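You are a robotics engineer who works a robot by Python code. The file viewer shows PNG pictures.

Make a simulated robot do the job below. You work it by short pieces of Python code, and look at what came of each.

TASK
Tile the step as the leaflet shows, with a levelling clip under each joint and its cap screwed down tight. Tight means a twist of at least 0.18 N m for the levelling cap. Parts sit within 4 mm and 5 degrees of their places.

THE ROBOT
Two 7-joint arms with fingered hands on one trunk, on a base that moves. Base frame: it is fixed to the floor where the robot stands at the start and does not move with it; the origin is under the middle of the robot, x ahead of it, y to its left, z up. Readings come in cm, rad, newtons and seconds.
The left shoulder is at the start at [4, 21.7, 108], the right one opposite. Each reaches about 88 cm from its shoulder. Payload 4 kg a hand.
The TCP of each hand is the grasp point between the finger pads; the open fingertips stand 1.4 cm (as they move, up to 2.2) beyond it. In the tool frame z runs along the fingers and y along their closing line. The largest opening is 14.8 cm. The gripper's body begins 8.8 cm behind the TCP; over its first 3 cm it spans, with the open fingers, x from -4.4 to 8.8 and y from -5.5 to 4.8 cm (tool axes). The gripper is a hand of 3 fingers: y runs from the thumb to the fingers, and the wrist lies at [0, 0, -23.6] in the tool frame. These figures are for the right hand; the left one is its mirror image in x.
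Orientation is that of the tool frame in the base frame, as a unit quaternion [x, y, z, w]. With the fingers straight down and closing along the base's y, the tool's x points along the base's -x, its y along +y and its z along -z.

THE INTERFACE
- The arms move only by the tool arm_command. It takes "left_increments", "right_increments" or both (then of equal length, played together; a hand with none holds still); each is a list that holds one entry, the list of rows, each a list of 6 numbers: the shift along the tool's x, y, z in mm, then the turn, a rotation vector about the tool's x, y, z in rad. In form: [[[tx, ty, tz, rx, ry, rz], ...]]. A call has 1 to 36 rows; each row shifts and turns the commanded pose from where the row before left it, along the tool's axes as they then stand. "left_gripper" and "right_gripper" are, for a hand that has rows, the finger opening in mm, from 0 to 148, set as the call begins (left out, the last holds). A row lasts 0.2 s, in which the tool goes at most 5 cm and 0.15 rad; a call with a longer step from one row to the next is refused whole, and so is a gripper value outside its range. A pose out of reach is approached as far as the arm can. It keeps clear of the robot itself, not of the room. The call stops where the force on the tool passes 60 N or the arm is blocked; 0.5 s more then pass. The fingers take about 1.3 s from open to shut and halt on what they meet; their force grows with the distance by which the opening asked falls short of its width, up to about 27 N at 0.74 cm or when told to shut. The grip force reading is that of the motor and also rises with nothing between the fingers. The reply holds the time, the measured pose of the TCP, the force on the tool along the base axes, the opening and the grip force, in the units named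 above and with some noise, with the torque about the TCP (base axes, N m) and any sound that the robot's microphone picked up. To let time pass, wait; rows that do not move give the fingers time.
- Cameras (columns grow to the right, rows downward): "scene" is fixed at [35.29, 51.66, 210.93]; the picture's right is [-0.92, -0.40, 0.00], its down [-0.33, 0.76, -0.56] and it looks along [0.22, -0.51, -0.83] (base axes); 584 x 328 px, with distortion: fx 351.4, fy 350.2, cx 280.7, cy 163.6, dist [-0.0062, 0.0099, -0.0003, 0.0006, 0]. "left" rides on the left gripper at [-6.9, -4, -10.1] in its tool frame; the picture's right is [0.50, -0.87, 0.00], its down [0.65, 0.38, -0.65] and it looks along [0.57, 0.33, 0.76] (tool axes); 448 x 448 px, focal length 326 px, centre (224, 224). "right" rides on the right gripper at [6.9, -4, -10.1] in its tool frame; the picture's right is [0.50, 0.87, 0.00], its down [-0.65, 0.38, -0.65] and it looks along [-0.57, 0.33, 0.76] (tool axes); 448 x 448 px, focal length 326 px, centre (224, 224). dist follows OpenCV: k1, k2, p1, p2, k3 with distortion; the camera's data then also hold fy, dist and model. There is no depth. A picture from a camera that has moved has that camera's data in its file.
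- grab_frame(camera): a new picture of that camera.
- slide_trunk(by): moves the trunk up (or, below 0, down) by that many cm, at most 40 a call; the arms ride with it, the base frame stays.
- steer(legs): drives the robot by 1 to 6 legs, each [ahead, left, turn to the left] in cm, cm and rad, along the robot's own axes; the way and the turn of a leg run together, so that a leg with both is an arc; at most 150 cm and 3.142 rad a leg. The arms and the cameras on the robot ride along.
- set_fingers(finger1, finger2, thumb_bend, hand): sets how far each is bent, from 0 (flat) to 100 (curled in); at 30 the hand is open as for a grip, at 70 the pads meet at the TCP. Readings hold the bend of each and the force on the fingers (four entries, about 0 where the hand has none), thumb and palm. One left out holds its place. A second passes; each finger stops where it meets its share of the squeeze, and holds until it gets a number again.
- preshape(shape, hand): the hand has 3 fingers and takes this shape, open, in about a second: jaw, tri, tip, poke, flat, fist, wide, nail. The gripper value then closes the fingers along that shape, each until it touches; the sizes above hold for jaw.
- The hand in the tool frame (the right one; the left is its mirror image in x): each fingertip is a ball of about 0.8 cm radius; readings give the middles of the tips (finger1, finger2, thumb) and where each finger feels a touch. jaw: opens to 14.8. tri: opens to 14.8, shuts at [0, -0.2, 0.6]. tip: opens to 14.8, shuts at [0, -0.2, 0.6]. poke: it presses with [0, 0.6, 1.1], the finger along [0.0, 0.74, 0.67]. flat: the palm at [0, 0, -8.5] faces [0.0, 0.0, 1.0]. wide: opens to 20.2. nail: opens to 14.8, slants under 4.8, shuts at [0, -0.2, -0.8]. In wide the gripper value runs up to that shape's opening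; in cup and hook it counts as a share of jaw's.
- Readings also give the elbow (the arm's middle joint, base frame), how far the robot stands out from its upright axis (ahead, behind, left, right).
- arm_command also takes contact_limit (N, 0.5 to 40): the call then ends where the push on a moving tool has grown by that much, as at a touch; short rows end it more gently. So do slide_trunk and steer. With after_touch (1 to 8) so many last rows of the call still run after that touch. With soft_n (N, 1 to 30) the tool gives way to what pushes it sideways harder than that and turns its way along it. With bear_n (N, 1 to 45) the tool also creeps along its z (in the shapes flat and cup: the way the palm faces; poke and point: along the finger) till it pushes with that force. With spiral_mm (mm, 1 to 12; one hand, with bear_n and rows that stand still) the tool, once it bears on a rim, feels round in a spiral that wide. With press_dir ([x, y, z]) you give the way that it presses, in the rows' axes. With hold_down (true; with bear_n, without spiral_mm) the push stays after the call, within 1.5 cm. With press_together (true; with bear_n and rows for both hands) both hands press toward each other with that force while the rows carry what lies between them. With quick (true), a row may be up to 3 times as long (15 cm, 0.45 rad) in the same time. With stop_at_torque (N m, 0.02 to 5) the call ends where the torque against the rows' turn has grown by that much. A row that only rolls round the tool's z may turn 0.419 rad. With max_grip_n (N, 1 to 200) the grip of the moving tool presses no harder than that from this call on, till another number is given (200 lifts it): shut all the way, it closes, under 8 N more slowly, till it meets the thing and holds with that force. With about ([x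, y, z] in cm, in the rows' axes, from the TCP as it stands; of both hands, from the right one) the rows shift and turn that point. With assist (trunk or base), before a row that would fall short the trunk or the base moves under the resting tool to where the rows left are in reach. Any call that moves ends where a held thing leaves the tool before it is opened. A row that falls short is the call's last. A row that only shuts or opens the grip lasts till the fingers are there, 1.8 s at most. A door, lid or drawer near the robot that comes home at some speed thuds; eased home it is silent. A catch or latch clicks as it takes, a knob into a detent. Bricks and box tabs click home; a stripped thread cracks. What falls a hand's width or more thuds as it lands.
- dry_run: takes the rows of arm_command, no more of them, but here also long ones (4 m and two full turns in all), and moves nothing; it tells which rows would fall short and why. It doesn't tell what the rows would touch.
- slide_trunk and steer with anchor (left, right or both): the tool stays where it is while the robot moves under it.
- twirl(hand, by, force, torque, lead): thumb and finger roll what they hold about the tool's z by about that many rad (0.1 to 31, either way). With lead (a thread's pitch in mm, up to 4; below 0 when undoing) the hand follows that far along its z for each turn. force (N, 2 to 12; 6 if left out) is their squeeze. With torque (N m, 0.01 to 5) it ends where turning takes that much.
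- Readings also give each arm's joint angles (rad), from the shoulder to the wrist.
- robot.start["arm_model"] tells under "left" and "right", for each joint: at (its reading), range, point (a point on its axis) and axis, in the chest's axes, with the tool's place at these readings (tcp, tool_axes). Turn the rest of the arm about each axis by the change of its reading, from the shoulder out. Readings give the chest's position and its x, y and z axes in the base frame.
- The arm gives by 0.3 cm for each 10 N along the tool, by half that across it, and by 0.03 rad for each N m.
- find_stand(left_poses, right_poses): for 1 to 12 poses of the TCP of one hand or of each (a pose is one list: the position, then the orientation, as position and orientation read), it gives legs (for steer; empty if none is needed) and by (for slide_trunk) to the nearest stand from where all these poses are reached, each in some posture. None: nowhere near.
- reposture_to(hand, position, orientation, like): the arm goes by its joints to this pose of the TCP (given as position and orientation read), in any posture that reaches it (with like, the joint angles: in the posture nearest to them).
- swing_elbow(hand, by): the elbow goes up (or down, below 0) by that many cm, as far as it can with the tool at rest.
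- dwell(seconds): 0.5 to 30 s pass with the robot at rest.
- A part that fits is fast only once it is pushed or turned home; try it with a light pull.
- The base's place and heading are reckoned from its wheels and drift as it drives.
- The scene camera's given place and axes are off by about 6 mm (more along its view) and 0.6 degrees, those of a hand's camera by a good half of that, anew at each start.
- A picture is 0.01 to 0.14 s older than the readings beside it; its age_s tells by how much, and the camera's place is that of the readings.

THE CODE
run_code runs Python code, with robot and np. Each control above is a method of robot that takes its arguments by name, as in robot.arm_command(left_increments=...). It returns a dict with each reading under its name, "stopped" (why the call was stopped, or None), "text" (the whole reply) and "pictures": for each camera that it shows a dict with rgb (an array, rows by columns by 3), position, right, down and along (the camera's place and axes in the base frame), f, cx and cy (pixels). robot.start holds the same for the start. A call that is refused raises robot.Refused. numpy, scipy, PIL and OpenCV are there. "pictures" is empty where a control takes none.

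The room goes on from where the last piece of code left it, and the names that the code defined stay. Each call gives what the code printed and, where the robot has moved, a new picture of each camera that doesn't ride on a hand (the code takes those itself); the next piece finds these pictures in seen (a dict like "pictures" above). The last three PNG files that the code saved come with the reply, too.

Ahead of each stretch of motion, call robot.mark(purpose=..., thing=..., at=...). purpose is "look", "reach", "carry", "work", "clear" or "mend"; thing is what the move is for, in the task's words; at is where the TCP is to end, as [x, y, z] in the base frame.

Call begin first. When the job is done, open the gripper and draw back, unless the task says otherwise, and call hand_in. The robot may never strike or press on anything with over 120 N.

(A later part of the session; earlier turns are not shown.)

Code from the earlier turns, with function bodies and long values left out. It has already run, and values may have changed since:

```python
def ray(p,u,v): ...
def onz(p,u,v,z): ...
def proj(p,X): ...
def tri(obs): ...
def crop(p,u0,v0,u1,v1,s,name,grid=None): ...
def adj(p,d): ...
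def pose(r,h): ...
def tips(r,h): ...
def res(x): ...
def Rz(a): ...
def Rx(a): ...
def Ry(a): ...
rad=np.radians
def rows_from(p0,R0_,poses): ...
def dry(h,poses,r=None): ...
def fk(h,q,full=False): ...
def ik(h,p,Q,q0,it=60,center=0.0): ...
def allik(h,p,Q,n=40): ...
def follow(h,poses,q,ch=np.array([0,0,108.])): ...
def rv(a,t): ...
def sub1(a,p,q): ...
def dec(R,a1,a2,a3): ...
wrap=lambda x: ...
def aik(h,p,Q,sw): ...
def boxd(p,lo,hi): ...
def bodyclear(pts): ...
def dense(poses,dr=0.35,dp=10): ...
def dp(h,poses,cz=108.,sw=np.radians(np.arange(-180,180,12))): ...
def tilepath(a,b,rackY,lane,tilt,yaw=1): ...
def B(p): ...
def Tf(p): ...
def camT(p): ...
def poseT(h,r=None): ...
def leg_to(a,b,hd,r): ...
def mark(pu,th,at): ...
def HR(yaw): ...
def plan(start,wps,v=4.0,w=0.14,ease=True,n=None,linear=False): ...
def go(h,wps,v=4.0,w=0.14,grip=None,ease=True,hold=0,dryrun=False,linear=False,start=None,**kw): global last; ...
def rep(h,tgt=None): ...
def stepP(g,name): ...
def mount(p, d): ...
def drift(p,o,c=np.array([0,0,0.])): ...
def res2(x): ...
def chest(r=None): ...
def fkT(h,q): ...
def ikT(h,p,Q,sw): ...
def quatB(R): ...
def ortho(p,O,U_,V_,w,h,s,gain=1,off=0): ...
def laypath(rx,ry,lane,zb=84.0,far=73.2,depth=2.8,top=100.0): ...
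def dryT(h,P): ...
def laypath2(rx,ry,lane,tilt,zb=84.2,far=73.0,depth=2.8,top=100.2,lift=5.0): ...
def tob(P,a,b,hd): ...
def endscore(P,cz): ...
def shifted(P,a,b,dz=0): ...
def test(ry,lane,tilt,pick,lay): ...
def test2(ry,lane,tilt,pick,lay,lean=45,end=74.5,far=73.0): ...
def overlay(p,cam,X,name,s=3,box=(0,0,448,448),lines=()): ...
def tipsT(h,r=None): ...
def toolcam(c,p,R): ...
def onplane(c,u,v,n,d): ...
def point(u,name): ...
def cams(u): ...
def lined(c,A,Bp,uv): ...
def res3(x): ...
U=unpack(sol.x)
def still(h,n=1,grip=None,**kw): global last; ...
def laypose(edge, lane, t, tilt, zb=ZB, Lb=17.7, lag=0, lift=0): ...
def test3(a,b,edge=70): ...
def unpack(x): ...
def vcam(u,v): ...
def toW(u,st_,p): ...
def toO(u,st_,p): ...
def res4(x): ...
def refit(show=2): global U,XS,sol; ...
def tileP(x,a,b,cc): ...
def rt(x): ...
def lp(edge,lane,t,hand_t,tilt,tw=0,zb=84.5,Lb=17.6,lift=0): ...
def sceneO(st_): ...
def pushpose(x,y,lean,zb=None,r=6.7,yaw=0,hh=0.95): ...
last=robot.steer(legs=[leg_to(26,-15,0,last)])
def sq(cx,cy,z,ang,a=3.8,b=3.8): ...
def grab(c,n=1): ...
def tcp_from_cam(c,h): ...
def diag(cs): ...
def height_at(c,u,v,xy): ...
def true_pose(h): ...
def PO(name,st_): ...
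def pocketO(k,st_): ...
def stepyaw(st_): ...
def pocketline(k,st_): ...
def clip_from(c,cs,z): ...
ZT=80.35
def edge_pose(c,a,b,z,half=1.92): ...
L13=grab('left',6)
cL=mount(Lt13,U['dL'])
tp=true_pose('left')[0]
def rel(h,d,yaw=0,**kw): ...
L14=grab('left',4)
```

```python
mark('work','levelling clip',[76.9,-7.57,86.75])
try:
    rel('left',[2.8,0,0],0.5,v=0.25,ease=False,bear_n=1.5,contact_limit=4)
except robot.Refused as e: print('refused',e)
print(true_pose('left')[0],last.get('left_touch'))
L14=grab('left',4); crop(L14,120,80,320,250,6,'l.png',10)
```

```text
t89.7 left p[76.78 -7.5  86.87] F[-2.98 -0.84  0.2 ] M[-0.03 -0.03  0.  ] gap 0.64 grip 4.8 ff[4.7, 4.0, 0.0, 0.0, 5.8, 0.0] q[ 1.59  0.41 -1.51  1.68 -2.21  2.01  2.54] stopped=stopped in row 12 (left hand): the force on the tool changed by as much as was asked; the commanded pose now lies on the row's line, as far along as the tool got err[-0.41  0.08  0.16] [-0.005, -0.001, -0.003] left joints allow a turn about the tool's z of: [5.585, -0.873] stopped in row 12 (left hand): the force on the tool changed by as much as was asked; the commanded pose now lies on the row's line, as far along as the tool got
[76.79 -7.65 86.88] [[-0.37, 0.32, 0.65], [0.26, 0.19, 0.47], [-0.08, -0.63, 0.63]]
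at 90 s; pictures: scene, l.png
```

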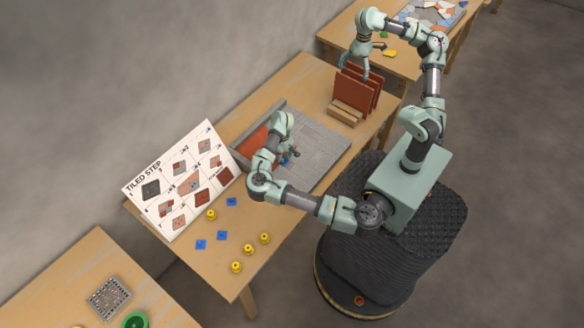

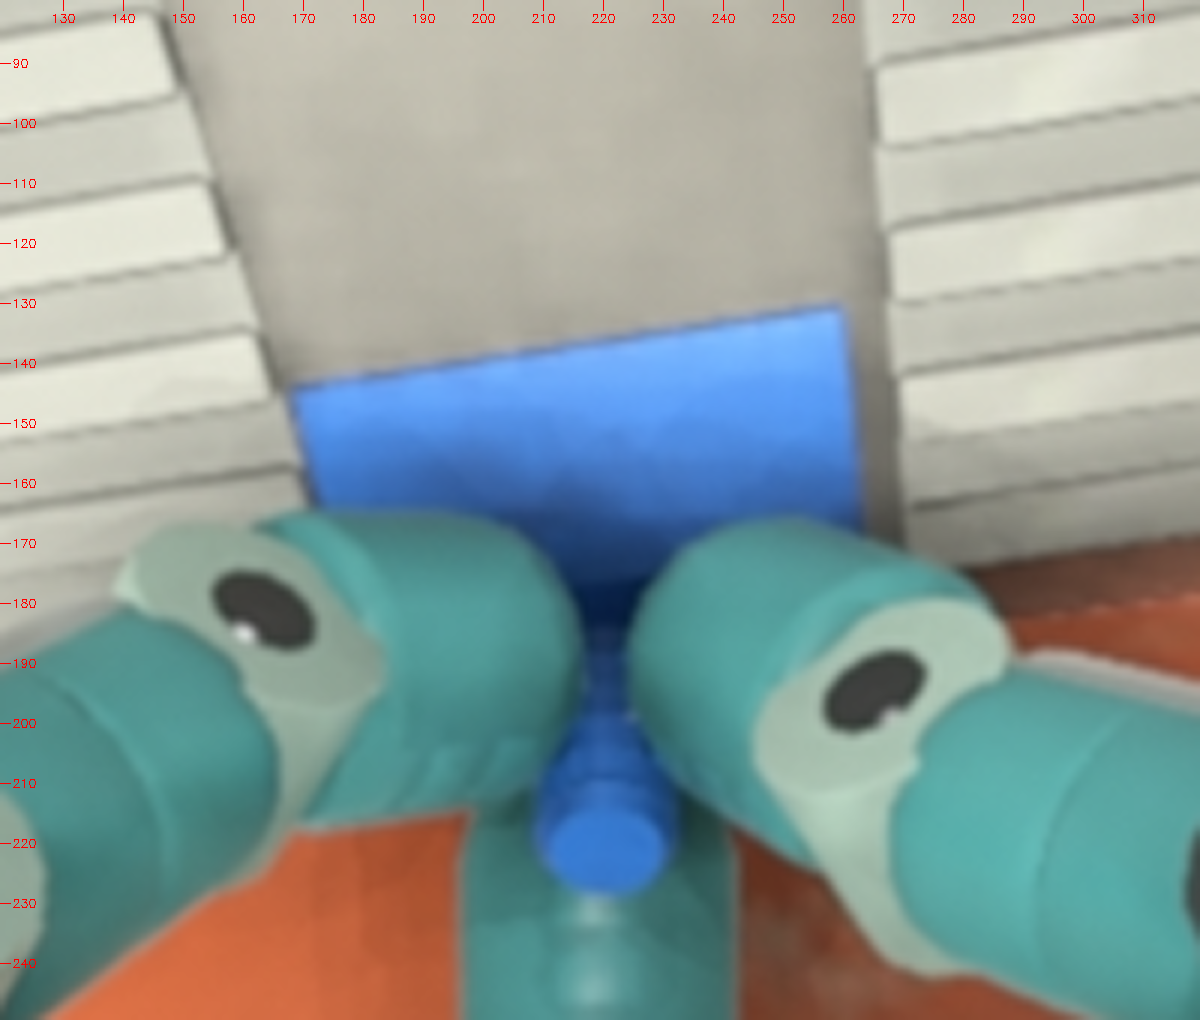

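```python
mark('clear','levelling clip',[76.3,-7,92])
s=true_pose('left'); ps=plan(s,[(s[0]+[0,0,3],s[1]),(s[0]+[-0.5,0.5,5.2],s[1])],v=2.0)
last=robot.arm_command(left_increments=[[[0.0]*6]*2+rows_from(*s,ps)],left_gripper=32); rep('left')
L15=grab('left',6); Lt15=camT(L15); crop(L15,100,40,340,250,5,'l.png',10)
```

```text
t92.2 left p[76.33 -6.99 92.1 ] F[ 0.08  0.44 -0.2 ] M[ 0.   -0.01  0.  ] gap 3.28 grip 0.1 ff[0.0, 0.0, 0.1, 0.0, 0.0, 0.0] q[ 1.69  0.42 -1.49  1.68 -2.15  2.08  2.5 ] stopped=None left joints allow a turn about the tool's z of: [5.585, -0.873]
at 92 s; pictures: scene, l.png
```

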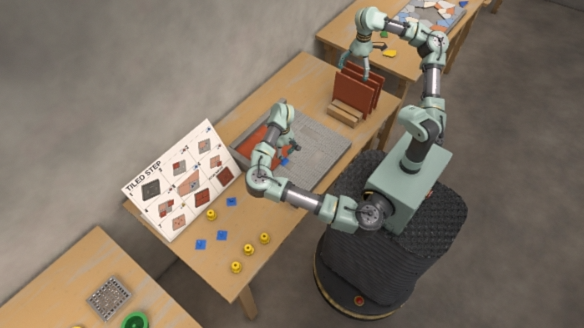

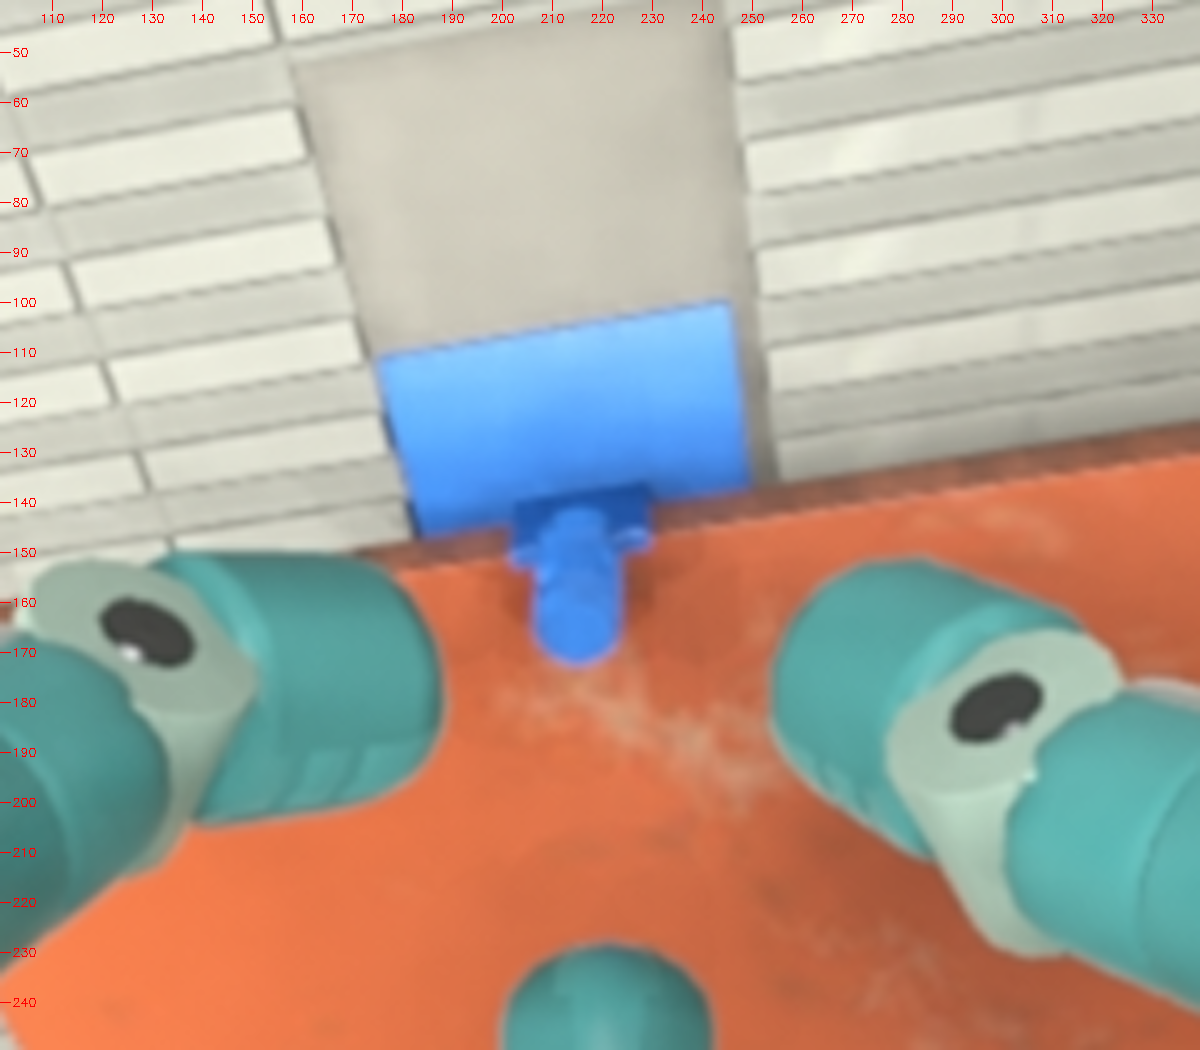

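```python
cL=mount(Lt15,U['dL']); zb=84.7
print('foot',edge_pose(cL,(174.7,110.7),(245.3,99.3),zb-0.1),'tile bot',onz(cL,183,147.3,zb),onz(cL,300,130,zb),'pocket end',onz(cL,157.5,52.5,zb),onz(cL,245,39,zb),onz(cL,254.5,135,zb),onz(cL,177,127,zb))
mark('reach','levelling clip',[82.05,20.4,82.7])
go('left',[((77.5,2,93),HR(192)),((81,15,92),HR(172)),((82.05,20.4,87.0),HR(166))],v=3.5,start=true_pose('left'))
L16=grab('left',4); Lt16=camT(L16); cL=mount(Lt16,U['dL']); print(true_pose('left')[0])
overlay(L16,cL,[],'l.png',s=5,box=(100,40,340,250),lines=[sq(82.05,20.4,ZT+0.2,46)])
```

```text
foot (np.float64(3.967717826505061), np.float64(89.95467152333096), array([76.56, -7.7 , 84.6 ])) tile bot [76.85 -9.74 84.7 ] [76.87 -2.79 84.7 ] pocket end [71.62 -9.75 84.7 ] [71.72 -5.39 84.7 ] [76.75 -5.42 84.7 ] [75.55 -9.77 84.7 ]
t94.6 left p[82.06 20.71 87.03] F[-0.74  0.41 -0.3 ] M[-0.02  0.02 -0.02] gap 3.28 grip 0.2 ff[0.0, 0.1, 0.0, 0.0, 0.0, 0.1] q[ 1.72  0.88 -1.72  1.42 -2.07  1.88  1.26] stopped=None err[0.01 0.31 0.03] [-0.002, -0.002, 0.003] left joints allow a turn about the tool's z of: [4.363, -2.094]
[82.11 20.67 86.96]
at 95 s; pictures: scene, l.png
```

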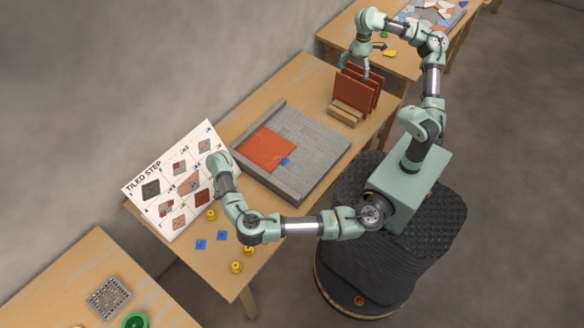

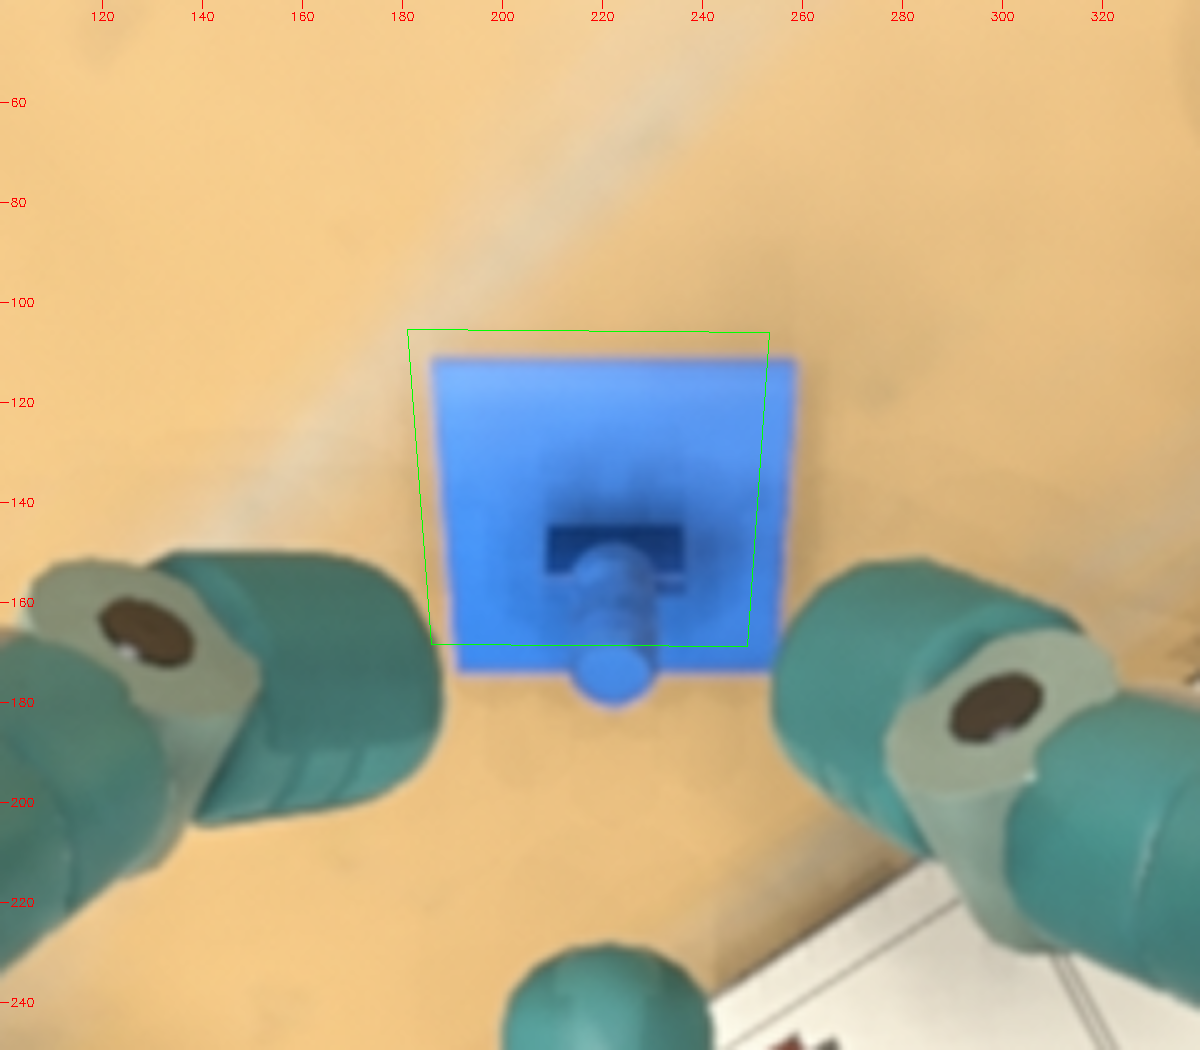

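```python
Xc,ang,sz=clip_from(cL,[(185.5,110.7),(258.7,111),(255,174.3),(190.7,174)],ZT+0.2); print(Xc,ang,sz)
tg=np.r_[Xc[:2]+0.12*Lt16['along'][:2]/0.655,82.72]
go('left',[(np.r_[tg[:2],85],HR(166)),(tg,HR(166))],v=1.5,start=true_pose('left'))
print(true_pose('left')[0])
L11=grab('left',2); crop(L11,100,80,350,300,4,'l2.png',10)
still('left',7,0,max_grip_n=5); print(last.get('left_touch'),true_pose('left')[0])
L12=grab('left',3); crop(L12,100,80,350,300,4,'l.png',10)
```

```text
[82.49 20.38 80.55] 46.615026134481 [3.88 3.92 3.92 3.91]
t95.9 left p[82.65 20.34 82.93] F[ 0.25 -0.14  0.1 ] M[ 0.    0.02 -0.01] gap 3.28 grip 0.2 ff[0.0, 0.0, 0.1, 0.0, 0.1, 0.0] q[ 1.63  0.86 -1.7   1.4  -2.08  1.8   1.31] stopped=None err[0.08 0.05 0.21] [0.0, -0.002, -0.002] left joints allow a turn about the tool's z of: [4.363, -2.094]
[82.65 20.29 82.8 ]
t98.2 left p[82.64 20.36 82.93] F[ 0.8   0.12 -0.3 ] M[ 0.01  0.02 -0.01] gap 0.61 grip 4.8 ff[3.9, 4.2, 0.0, 0.1, 4.0, 0.1] q[ 1.63  0.86 -1.7   1.4  -2.08  1.8   1.31] stopped=None left joints allow a turn about the tool's z of: [4.363, -2.094]
[[-0.92, 0.55, 0.57], [0.96, 0.69, 0.53], [-0.01, -0.87, 0.44]] [69.0, 68.0, 69.0]
[[-0.32, 0.47, 0.65], [0.53, 0.42, 0.55], [-0.01, -0.32, 0.51]] [82.64 20.31 82.8 ]
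at 98 s; pictures: scene, l2.png, l.png
```

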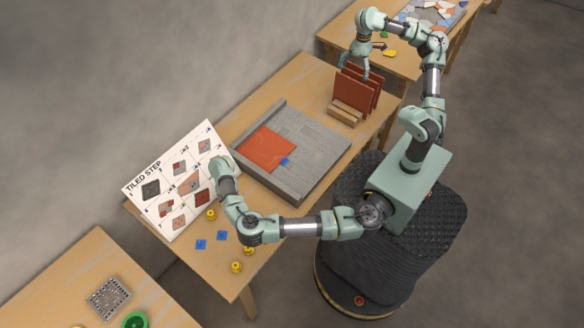

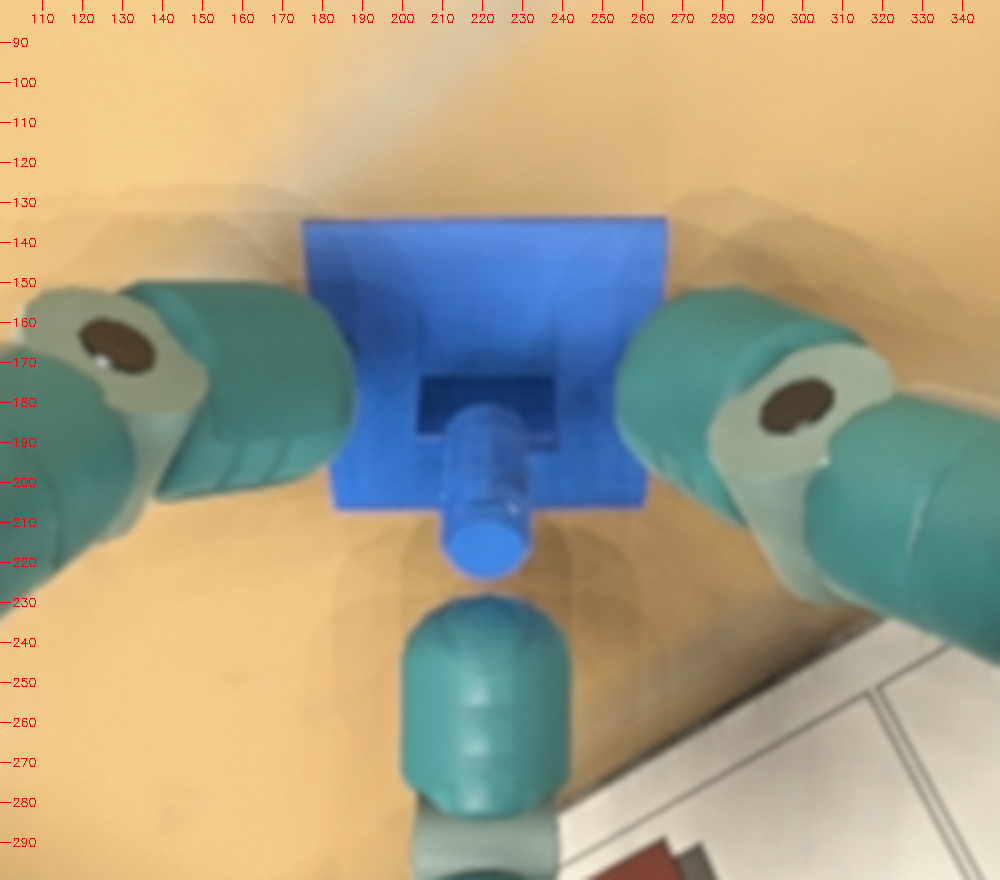

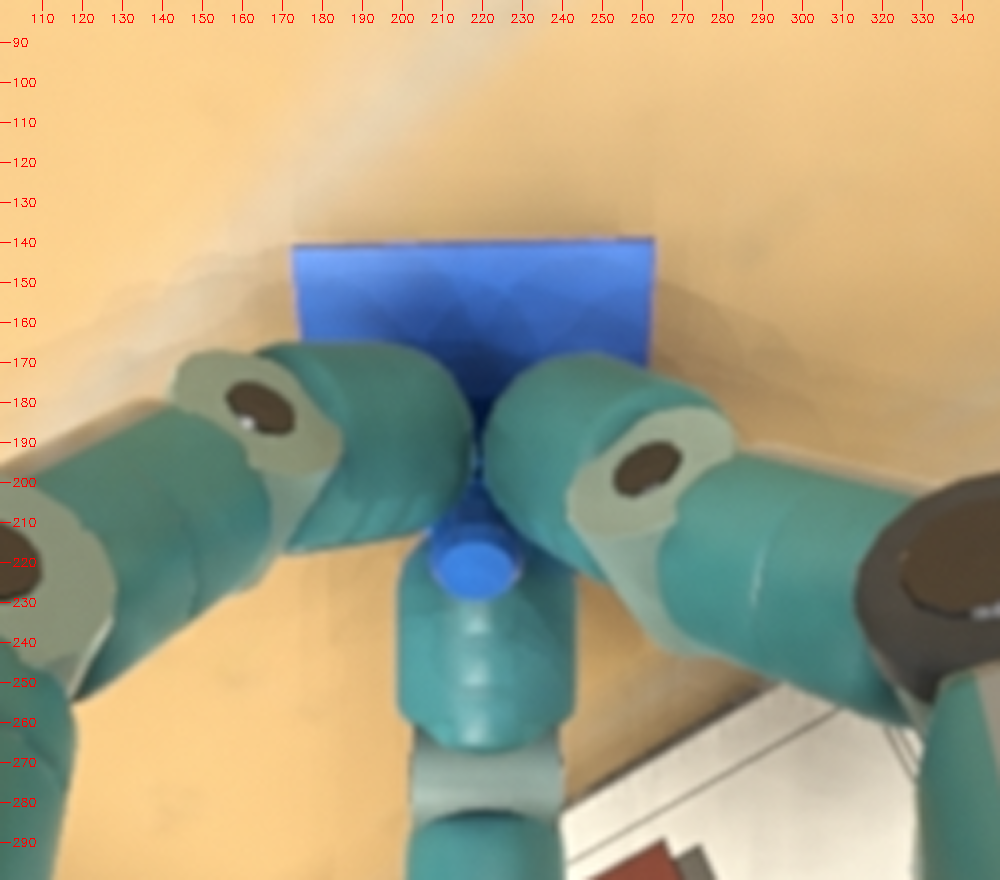

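```python
cL=mount(camT(L12),U['dL']); e=edge_pose(cL,(172.5,140.5),(263,138.7),ZT+0.25); print(e)
psi=166-e[1]-0.1; PF=np.array([86.9,-17.75])
mark('carry','levelling clip',[86.9,-17.7,86.8])
s=true_pose('left')
wp=[(s[0]+[0,0,2.5],HR(166)),((82.5,13,91.6),HR(158)),((85.5,-10,91.6),HR(128)),((86.8,-19.5,89.8),HR(psi)),((PF[0],PF[1]-2.6,87.8),HR(psi))]
go('left',wp,v=3.2,start=s); print(true_pose('left')[0])
L13=grab('left',6); Lt13=camT(L13); cL=mount(Lt13,U['dL'])
overlay(L13,cL,[],'l.png',s=5,box=(100,40,340,260),lines=[pocketline('F',3)+[0,0,0.45]])
```

```text
(np.float64(3.837107202839219), np.float64(47.52067569375536), array([82.56, 20.23, 80.6 ]))
t102.8 left p[ 86.82 -20.38  88.05] F[ 0.29  0.08 -0.4 ] M[0.01 0.   0.03] gap 0.5 grip 5.3 ff[4.3, 5.0, 0.0, 0.1, 3.7, 0.0] q[ 1.7  -0.1  -1.72  0.8  -1.97  1.87  0.79] stopped=None err[-0.08 -0.03  0.25] [-0.002, -0.004, -0.001] left joints allow a turn about the tool's z of: [3.665, -2.269]
[ 86.76 -20.53  87.96]
at 103 s; pictures: scene, l.png
```

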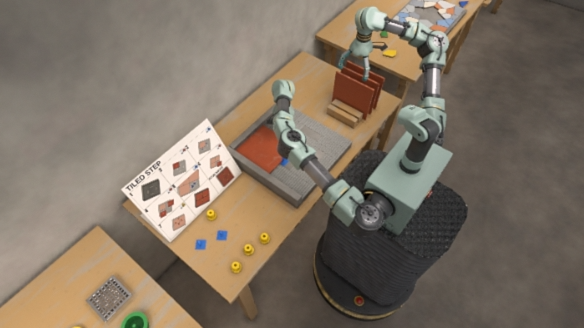

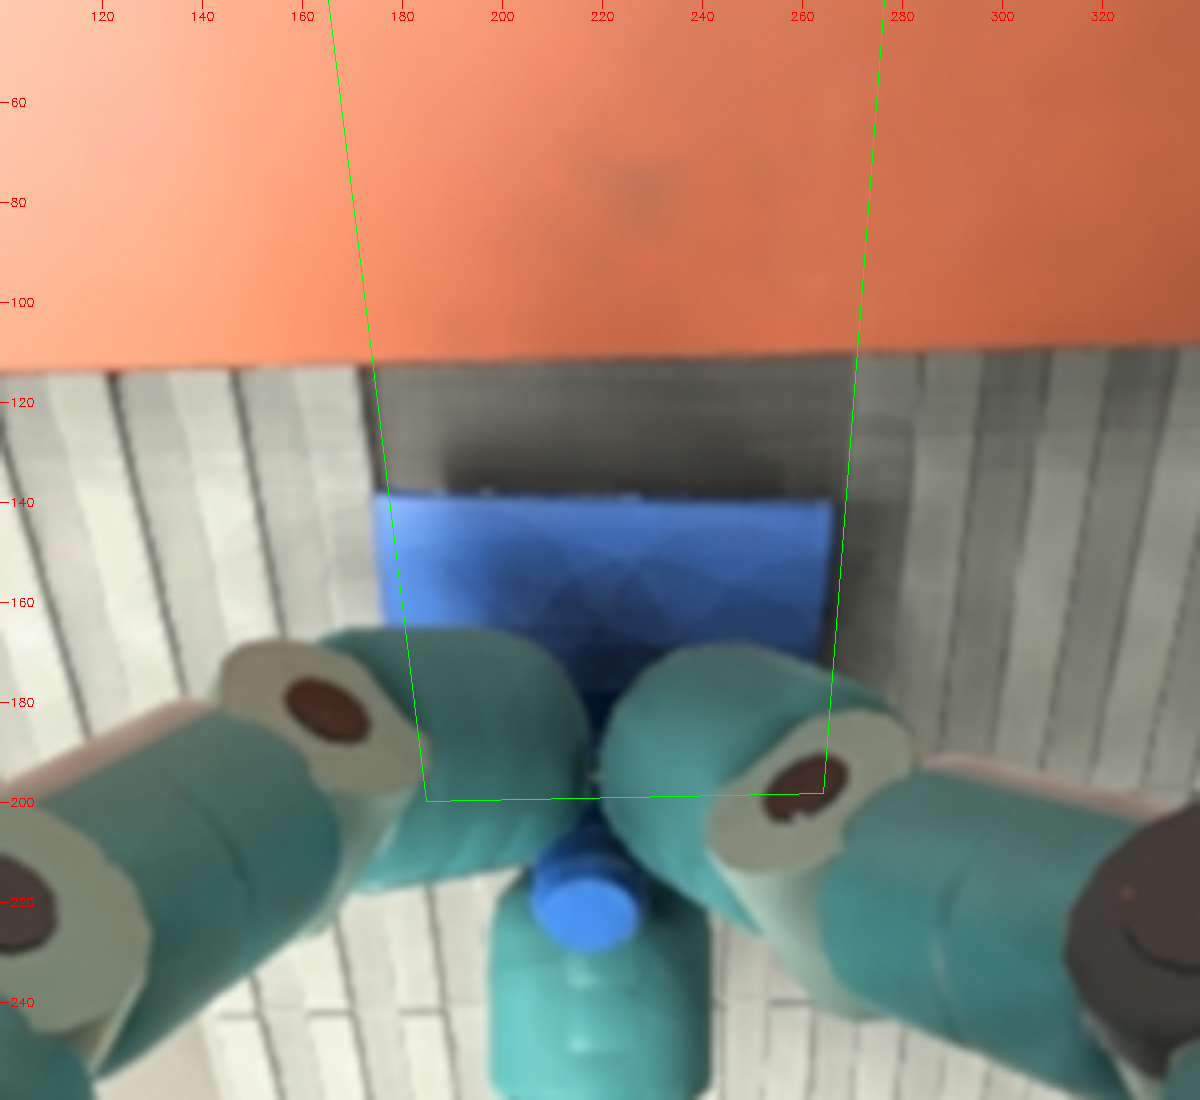

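```python
tp=true_pose('left')[0]; zb=84.75
print('foot',edge_pose(cL,(174,137.8),(266,139.7),tp[2]-2.2))
print('side',onz(cL,171,114,zb),onz(cL,174,137,zb),'other',onz(cL,272,115,zb),'tile',onz(cL,100,114.5,zb+0.8),onz(cL,340,108.5,zb+0.8))
a=np.clip((L13['f32'][90:200,150:300]-30)*2.2,0,255).astype(np.uint8); crop(dict(rgb=np.pad(a,((90,0),(150,0),(0,0)))),150,90,300,200,8,'l.png',10)
```

```text
foot (np.float64(3.8932743145143878), np.float64(-2.773192420865607), array([ 86.68, -20.5 ,  85.76]))
side [ 84.66 -17.86  84.75] [ 84.66 -18.93  84.75] other [ 89.04 -18.02  84.75] tile [ 81.9  -17.49  85.55] [ 91.66 -17.49  85.55]
at 103 s; pictures: l.png
```

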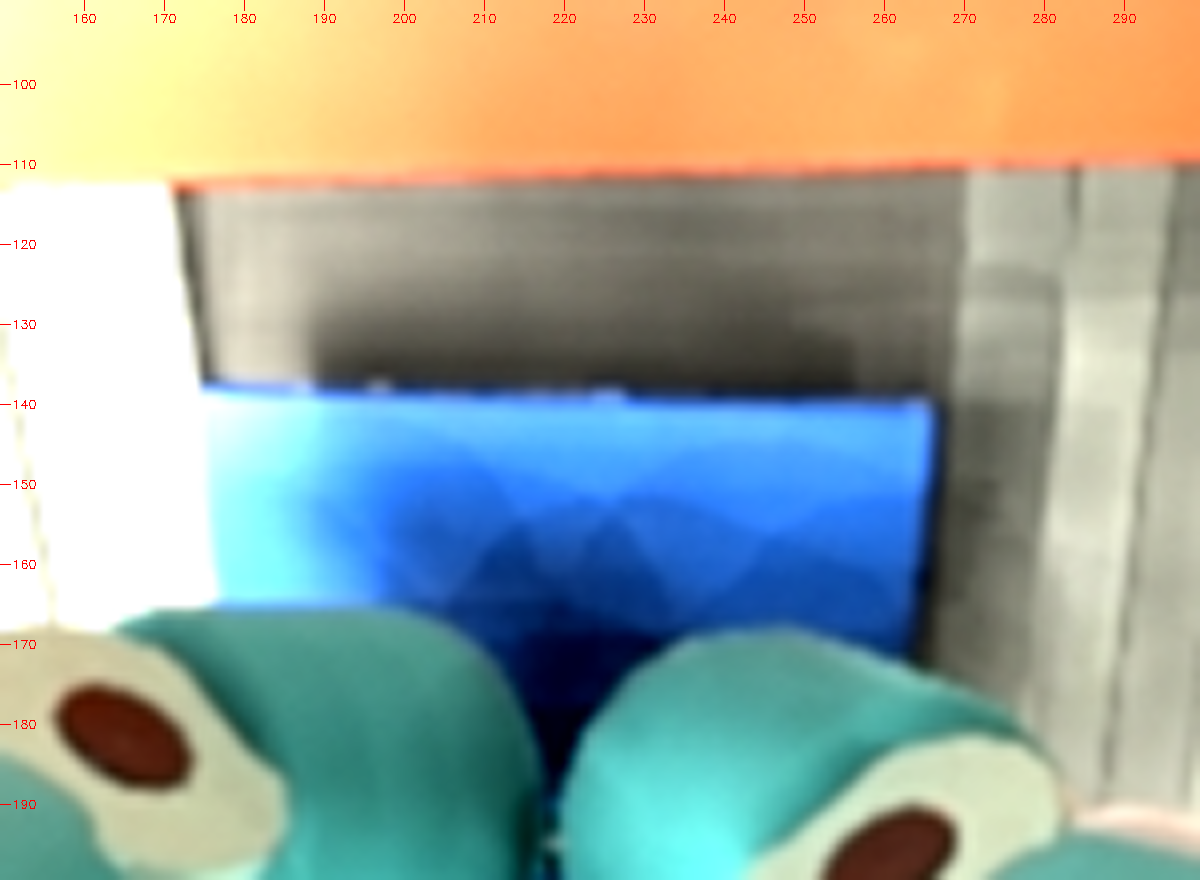

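```python
s=true_pose('left'); R1_=Rz(rad(2.5))@s[1]
go('left',[(s[0]+[0.13,0.45,-0.5],R1_),(s[0]+[0.13,0.45,-1.6],R1_)],v=0.22,w=0.03,ease=False,contact_limit=2.0,start=s)
print(true_pose('left')[0])
L14=grab('left',4); crop(L14,140,80,300,250,7,'l.png',10)
```

```text
t104.8 left p[ 87.05 -19.75  87.23] F[-0.54 -0.67  1.6 ] M[ 0.01 -0.03  0.01] gap 0.6 grip 5.0 ff[4.3, 4.5, 0.1, 0.0, 3.6, 0.0] q[ 1.68 -0.1  -1.72  0.79 -1.97  1.86  0.83] stopped=stopped in row 8 (left hand): the force on the tool changed by as much as was asked; the commanded pose now lies on the row's line, as far along as the tool got err[0.15 0.34 0.87] [0.004, 0.004, -0.001] left joints allow a turn about the tool's z of: [3.84, -2.269] stopped in row 8 (left hand): the force on the tool changed by as much as was asked; the commanded pose now lies on the row's line, as far along as the tool got
[ 87.08 -19.97  87.06]
at 105 s; pictures: scene, l.png
```

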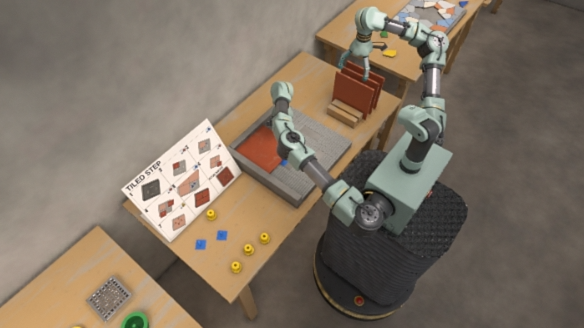

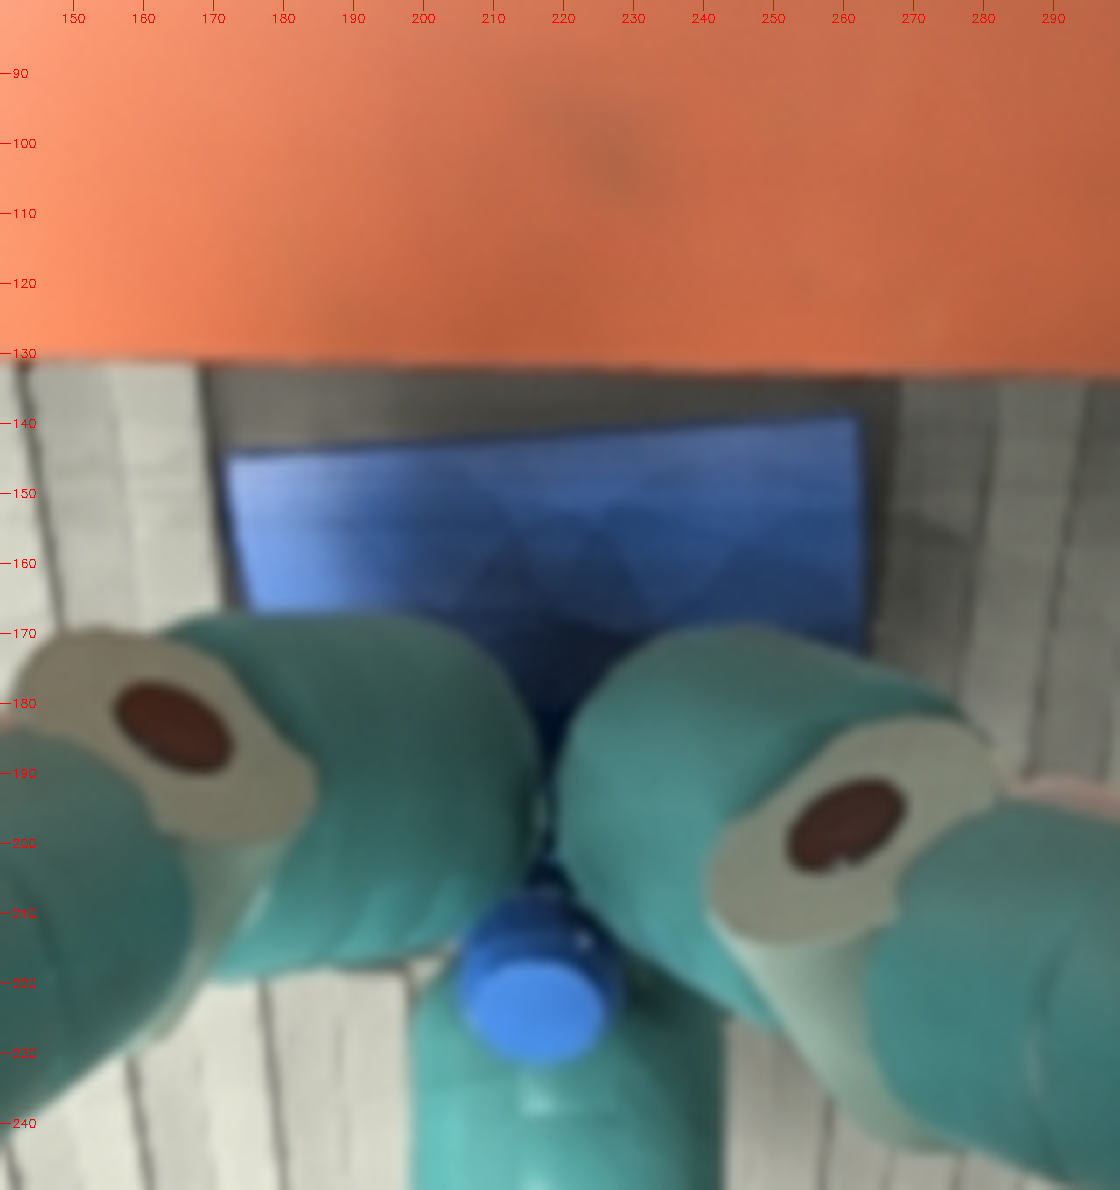

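```python
rel('left',[-0.08,0.1,0],-5.0,v=0.1,w=0.03,ease=False,bear_n=1.5,hold=3)
print(true_pose('left')[0],last.get('left_mean force'))
L14=grab('left',4); crop(L14,140,80,300,250,7,'l.png',10)
```

```text
t106.5 left p[ 86.92 -19.74  87.08] F[-0.26  0.55  1.2 ] M[-0.02  0.01 -0.02] gap 0.75 grip 4.6 ff[4.6, 4.6, 0.0, 0.1, 3.4, 0.0] q[ 1.69 -0.09 -1.73  0.81 -1.96  1.86  0.75] stopped=None err[-0.08  0.13  0.02] [0.002, 0.001, 0.002] left joints allow a turn about the tool's z of: [3.665, -2.269]
[ 86.92 -19.93  87.  ] [0.07, -0.03, 0.16]
at 107 s; pictures: scene, l.png
```

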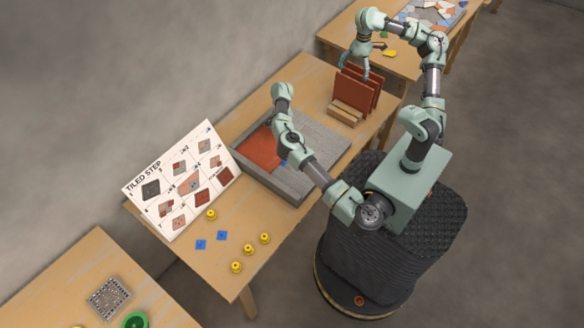

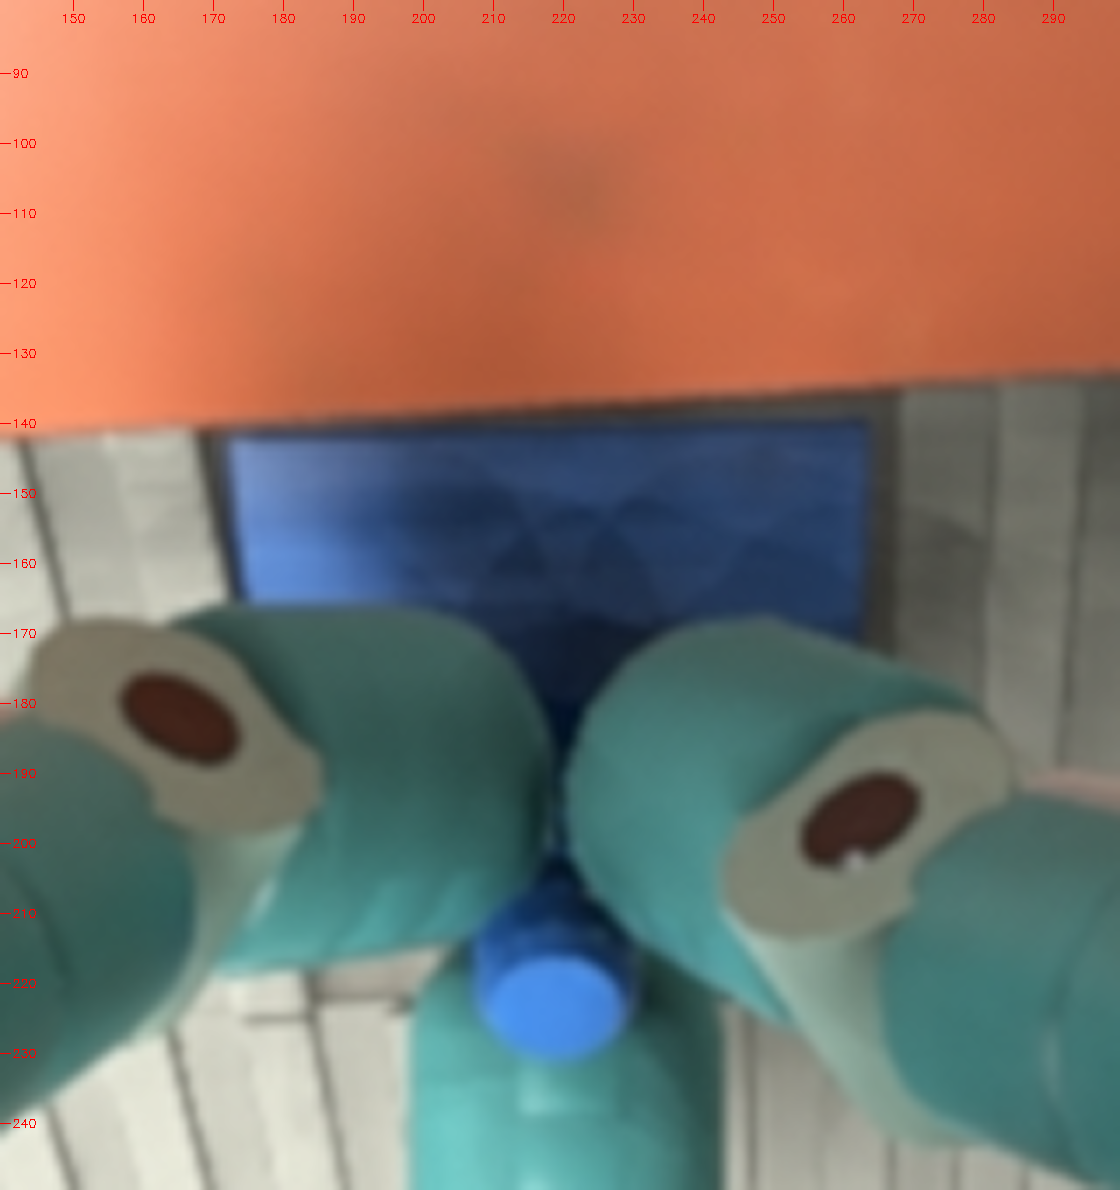

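```python
mark('work','levelling clip',[86.9,-17.6,86.9])
s=true_pose('left'); R1_=Rz(rad(1.5))@s[1]
ps=[(s[0],Rz(rad(a))@s[1]) for a in (0.4,0.8,1.2,1.5)]+[(s[0]+[0,0.25*(i+1),0],R1_) for i in range(11)]
last=robot.arm_command(left_increments=[rows_from(*s,ps)],bear_n=2,contact_limit=4.5); rep('left')
print(true_pose('left')[0])
L14=grab('left',4); crop(L14,120,120,320,290,6,'l.png',10)
```

```text
t109.9 left p[ 86.81 -17.11  87.03] F[-0.03 -2.82  1.9 ] M[-0.01  0.04  0.01] gap 0.45 grip 5.2 ff[3.5, 6.0, 0.0, 0.0, 3.0, 0.0] q[ 1.69 -0.01 -1.72  0.92 -1.97  1.85  0.8 ] stopped=None left joints allow a turn about the tool's z of: [3.84, -2.269]
[ 86.78 -17.25  86.94]
at 110 s; pictures: scene, l.png
```

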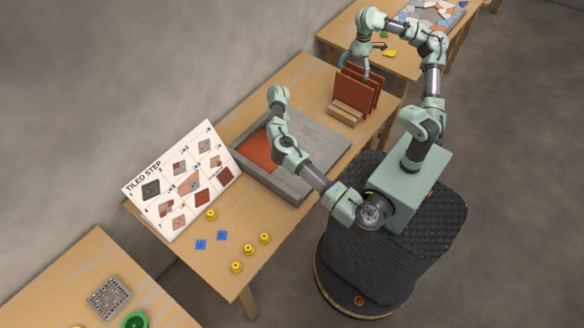

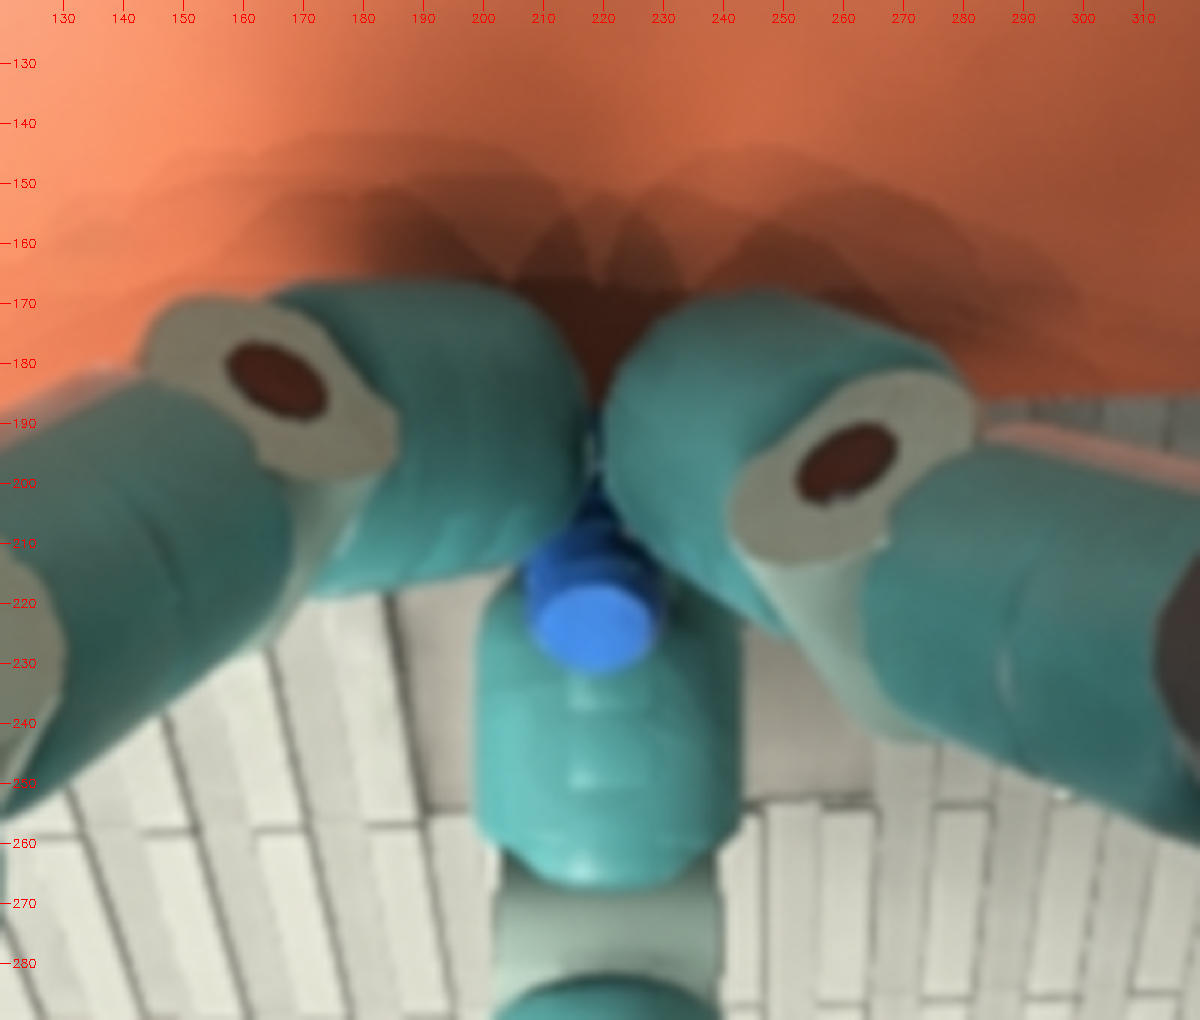

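```python
mark('clear','levelling clip',[86.5,-18.5,92])
s=true_pose('left'); ps=plan(s,[(s[0]+[0,-0.3,3],s[1]),(s[0]+[-0.3,-1.2,5.2],s[1])],v=2.0)
last=robot.arm_command(left_increments=[[[0.0]*6]*2+rows_from(*s,ps)],left_gripper=32); rep('left')
L15=grab('left',6); Lt15=camT(L15); crop(L15,100,40,340,250,5,'l.png',10)
R9=grab('right',6); Rt9b=camT(R9); crop(R9,240,180,448,360,6,'r.png',10)
```

```text
t112.5 left p[ 86.52 -18.22  92.17] F[-0.11  0.38 -0.1 ] M[ 0.    0.   -0.02] gap 3.2 grip 0.1 ff[0.0, 0.0, 0.0, 0.1, 0.0, 0.1] q[ 1.78 -0.05 -1.73  0.85 -1.93  1.93  0.73] stopped=None left joints allow a turn about the tool's z of: [3.665, -2.618]
at 112 s; pictures: scene, l.png, r.png
```

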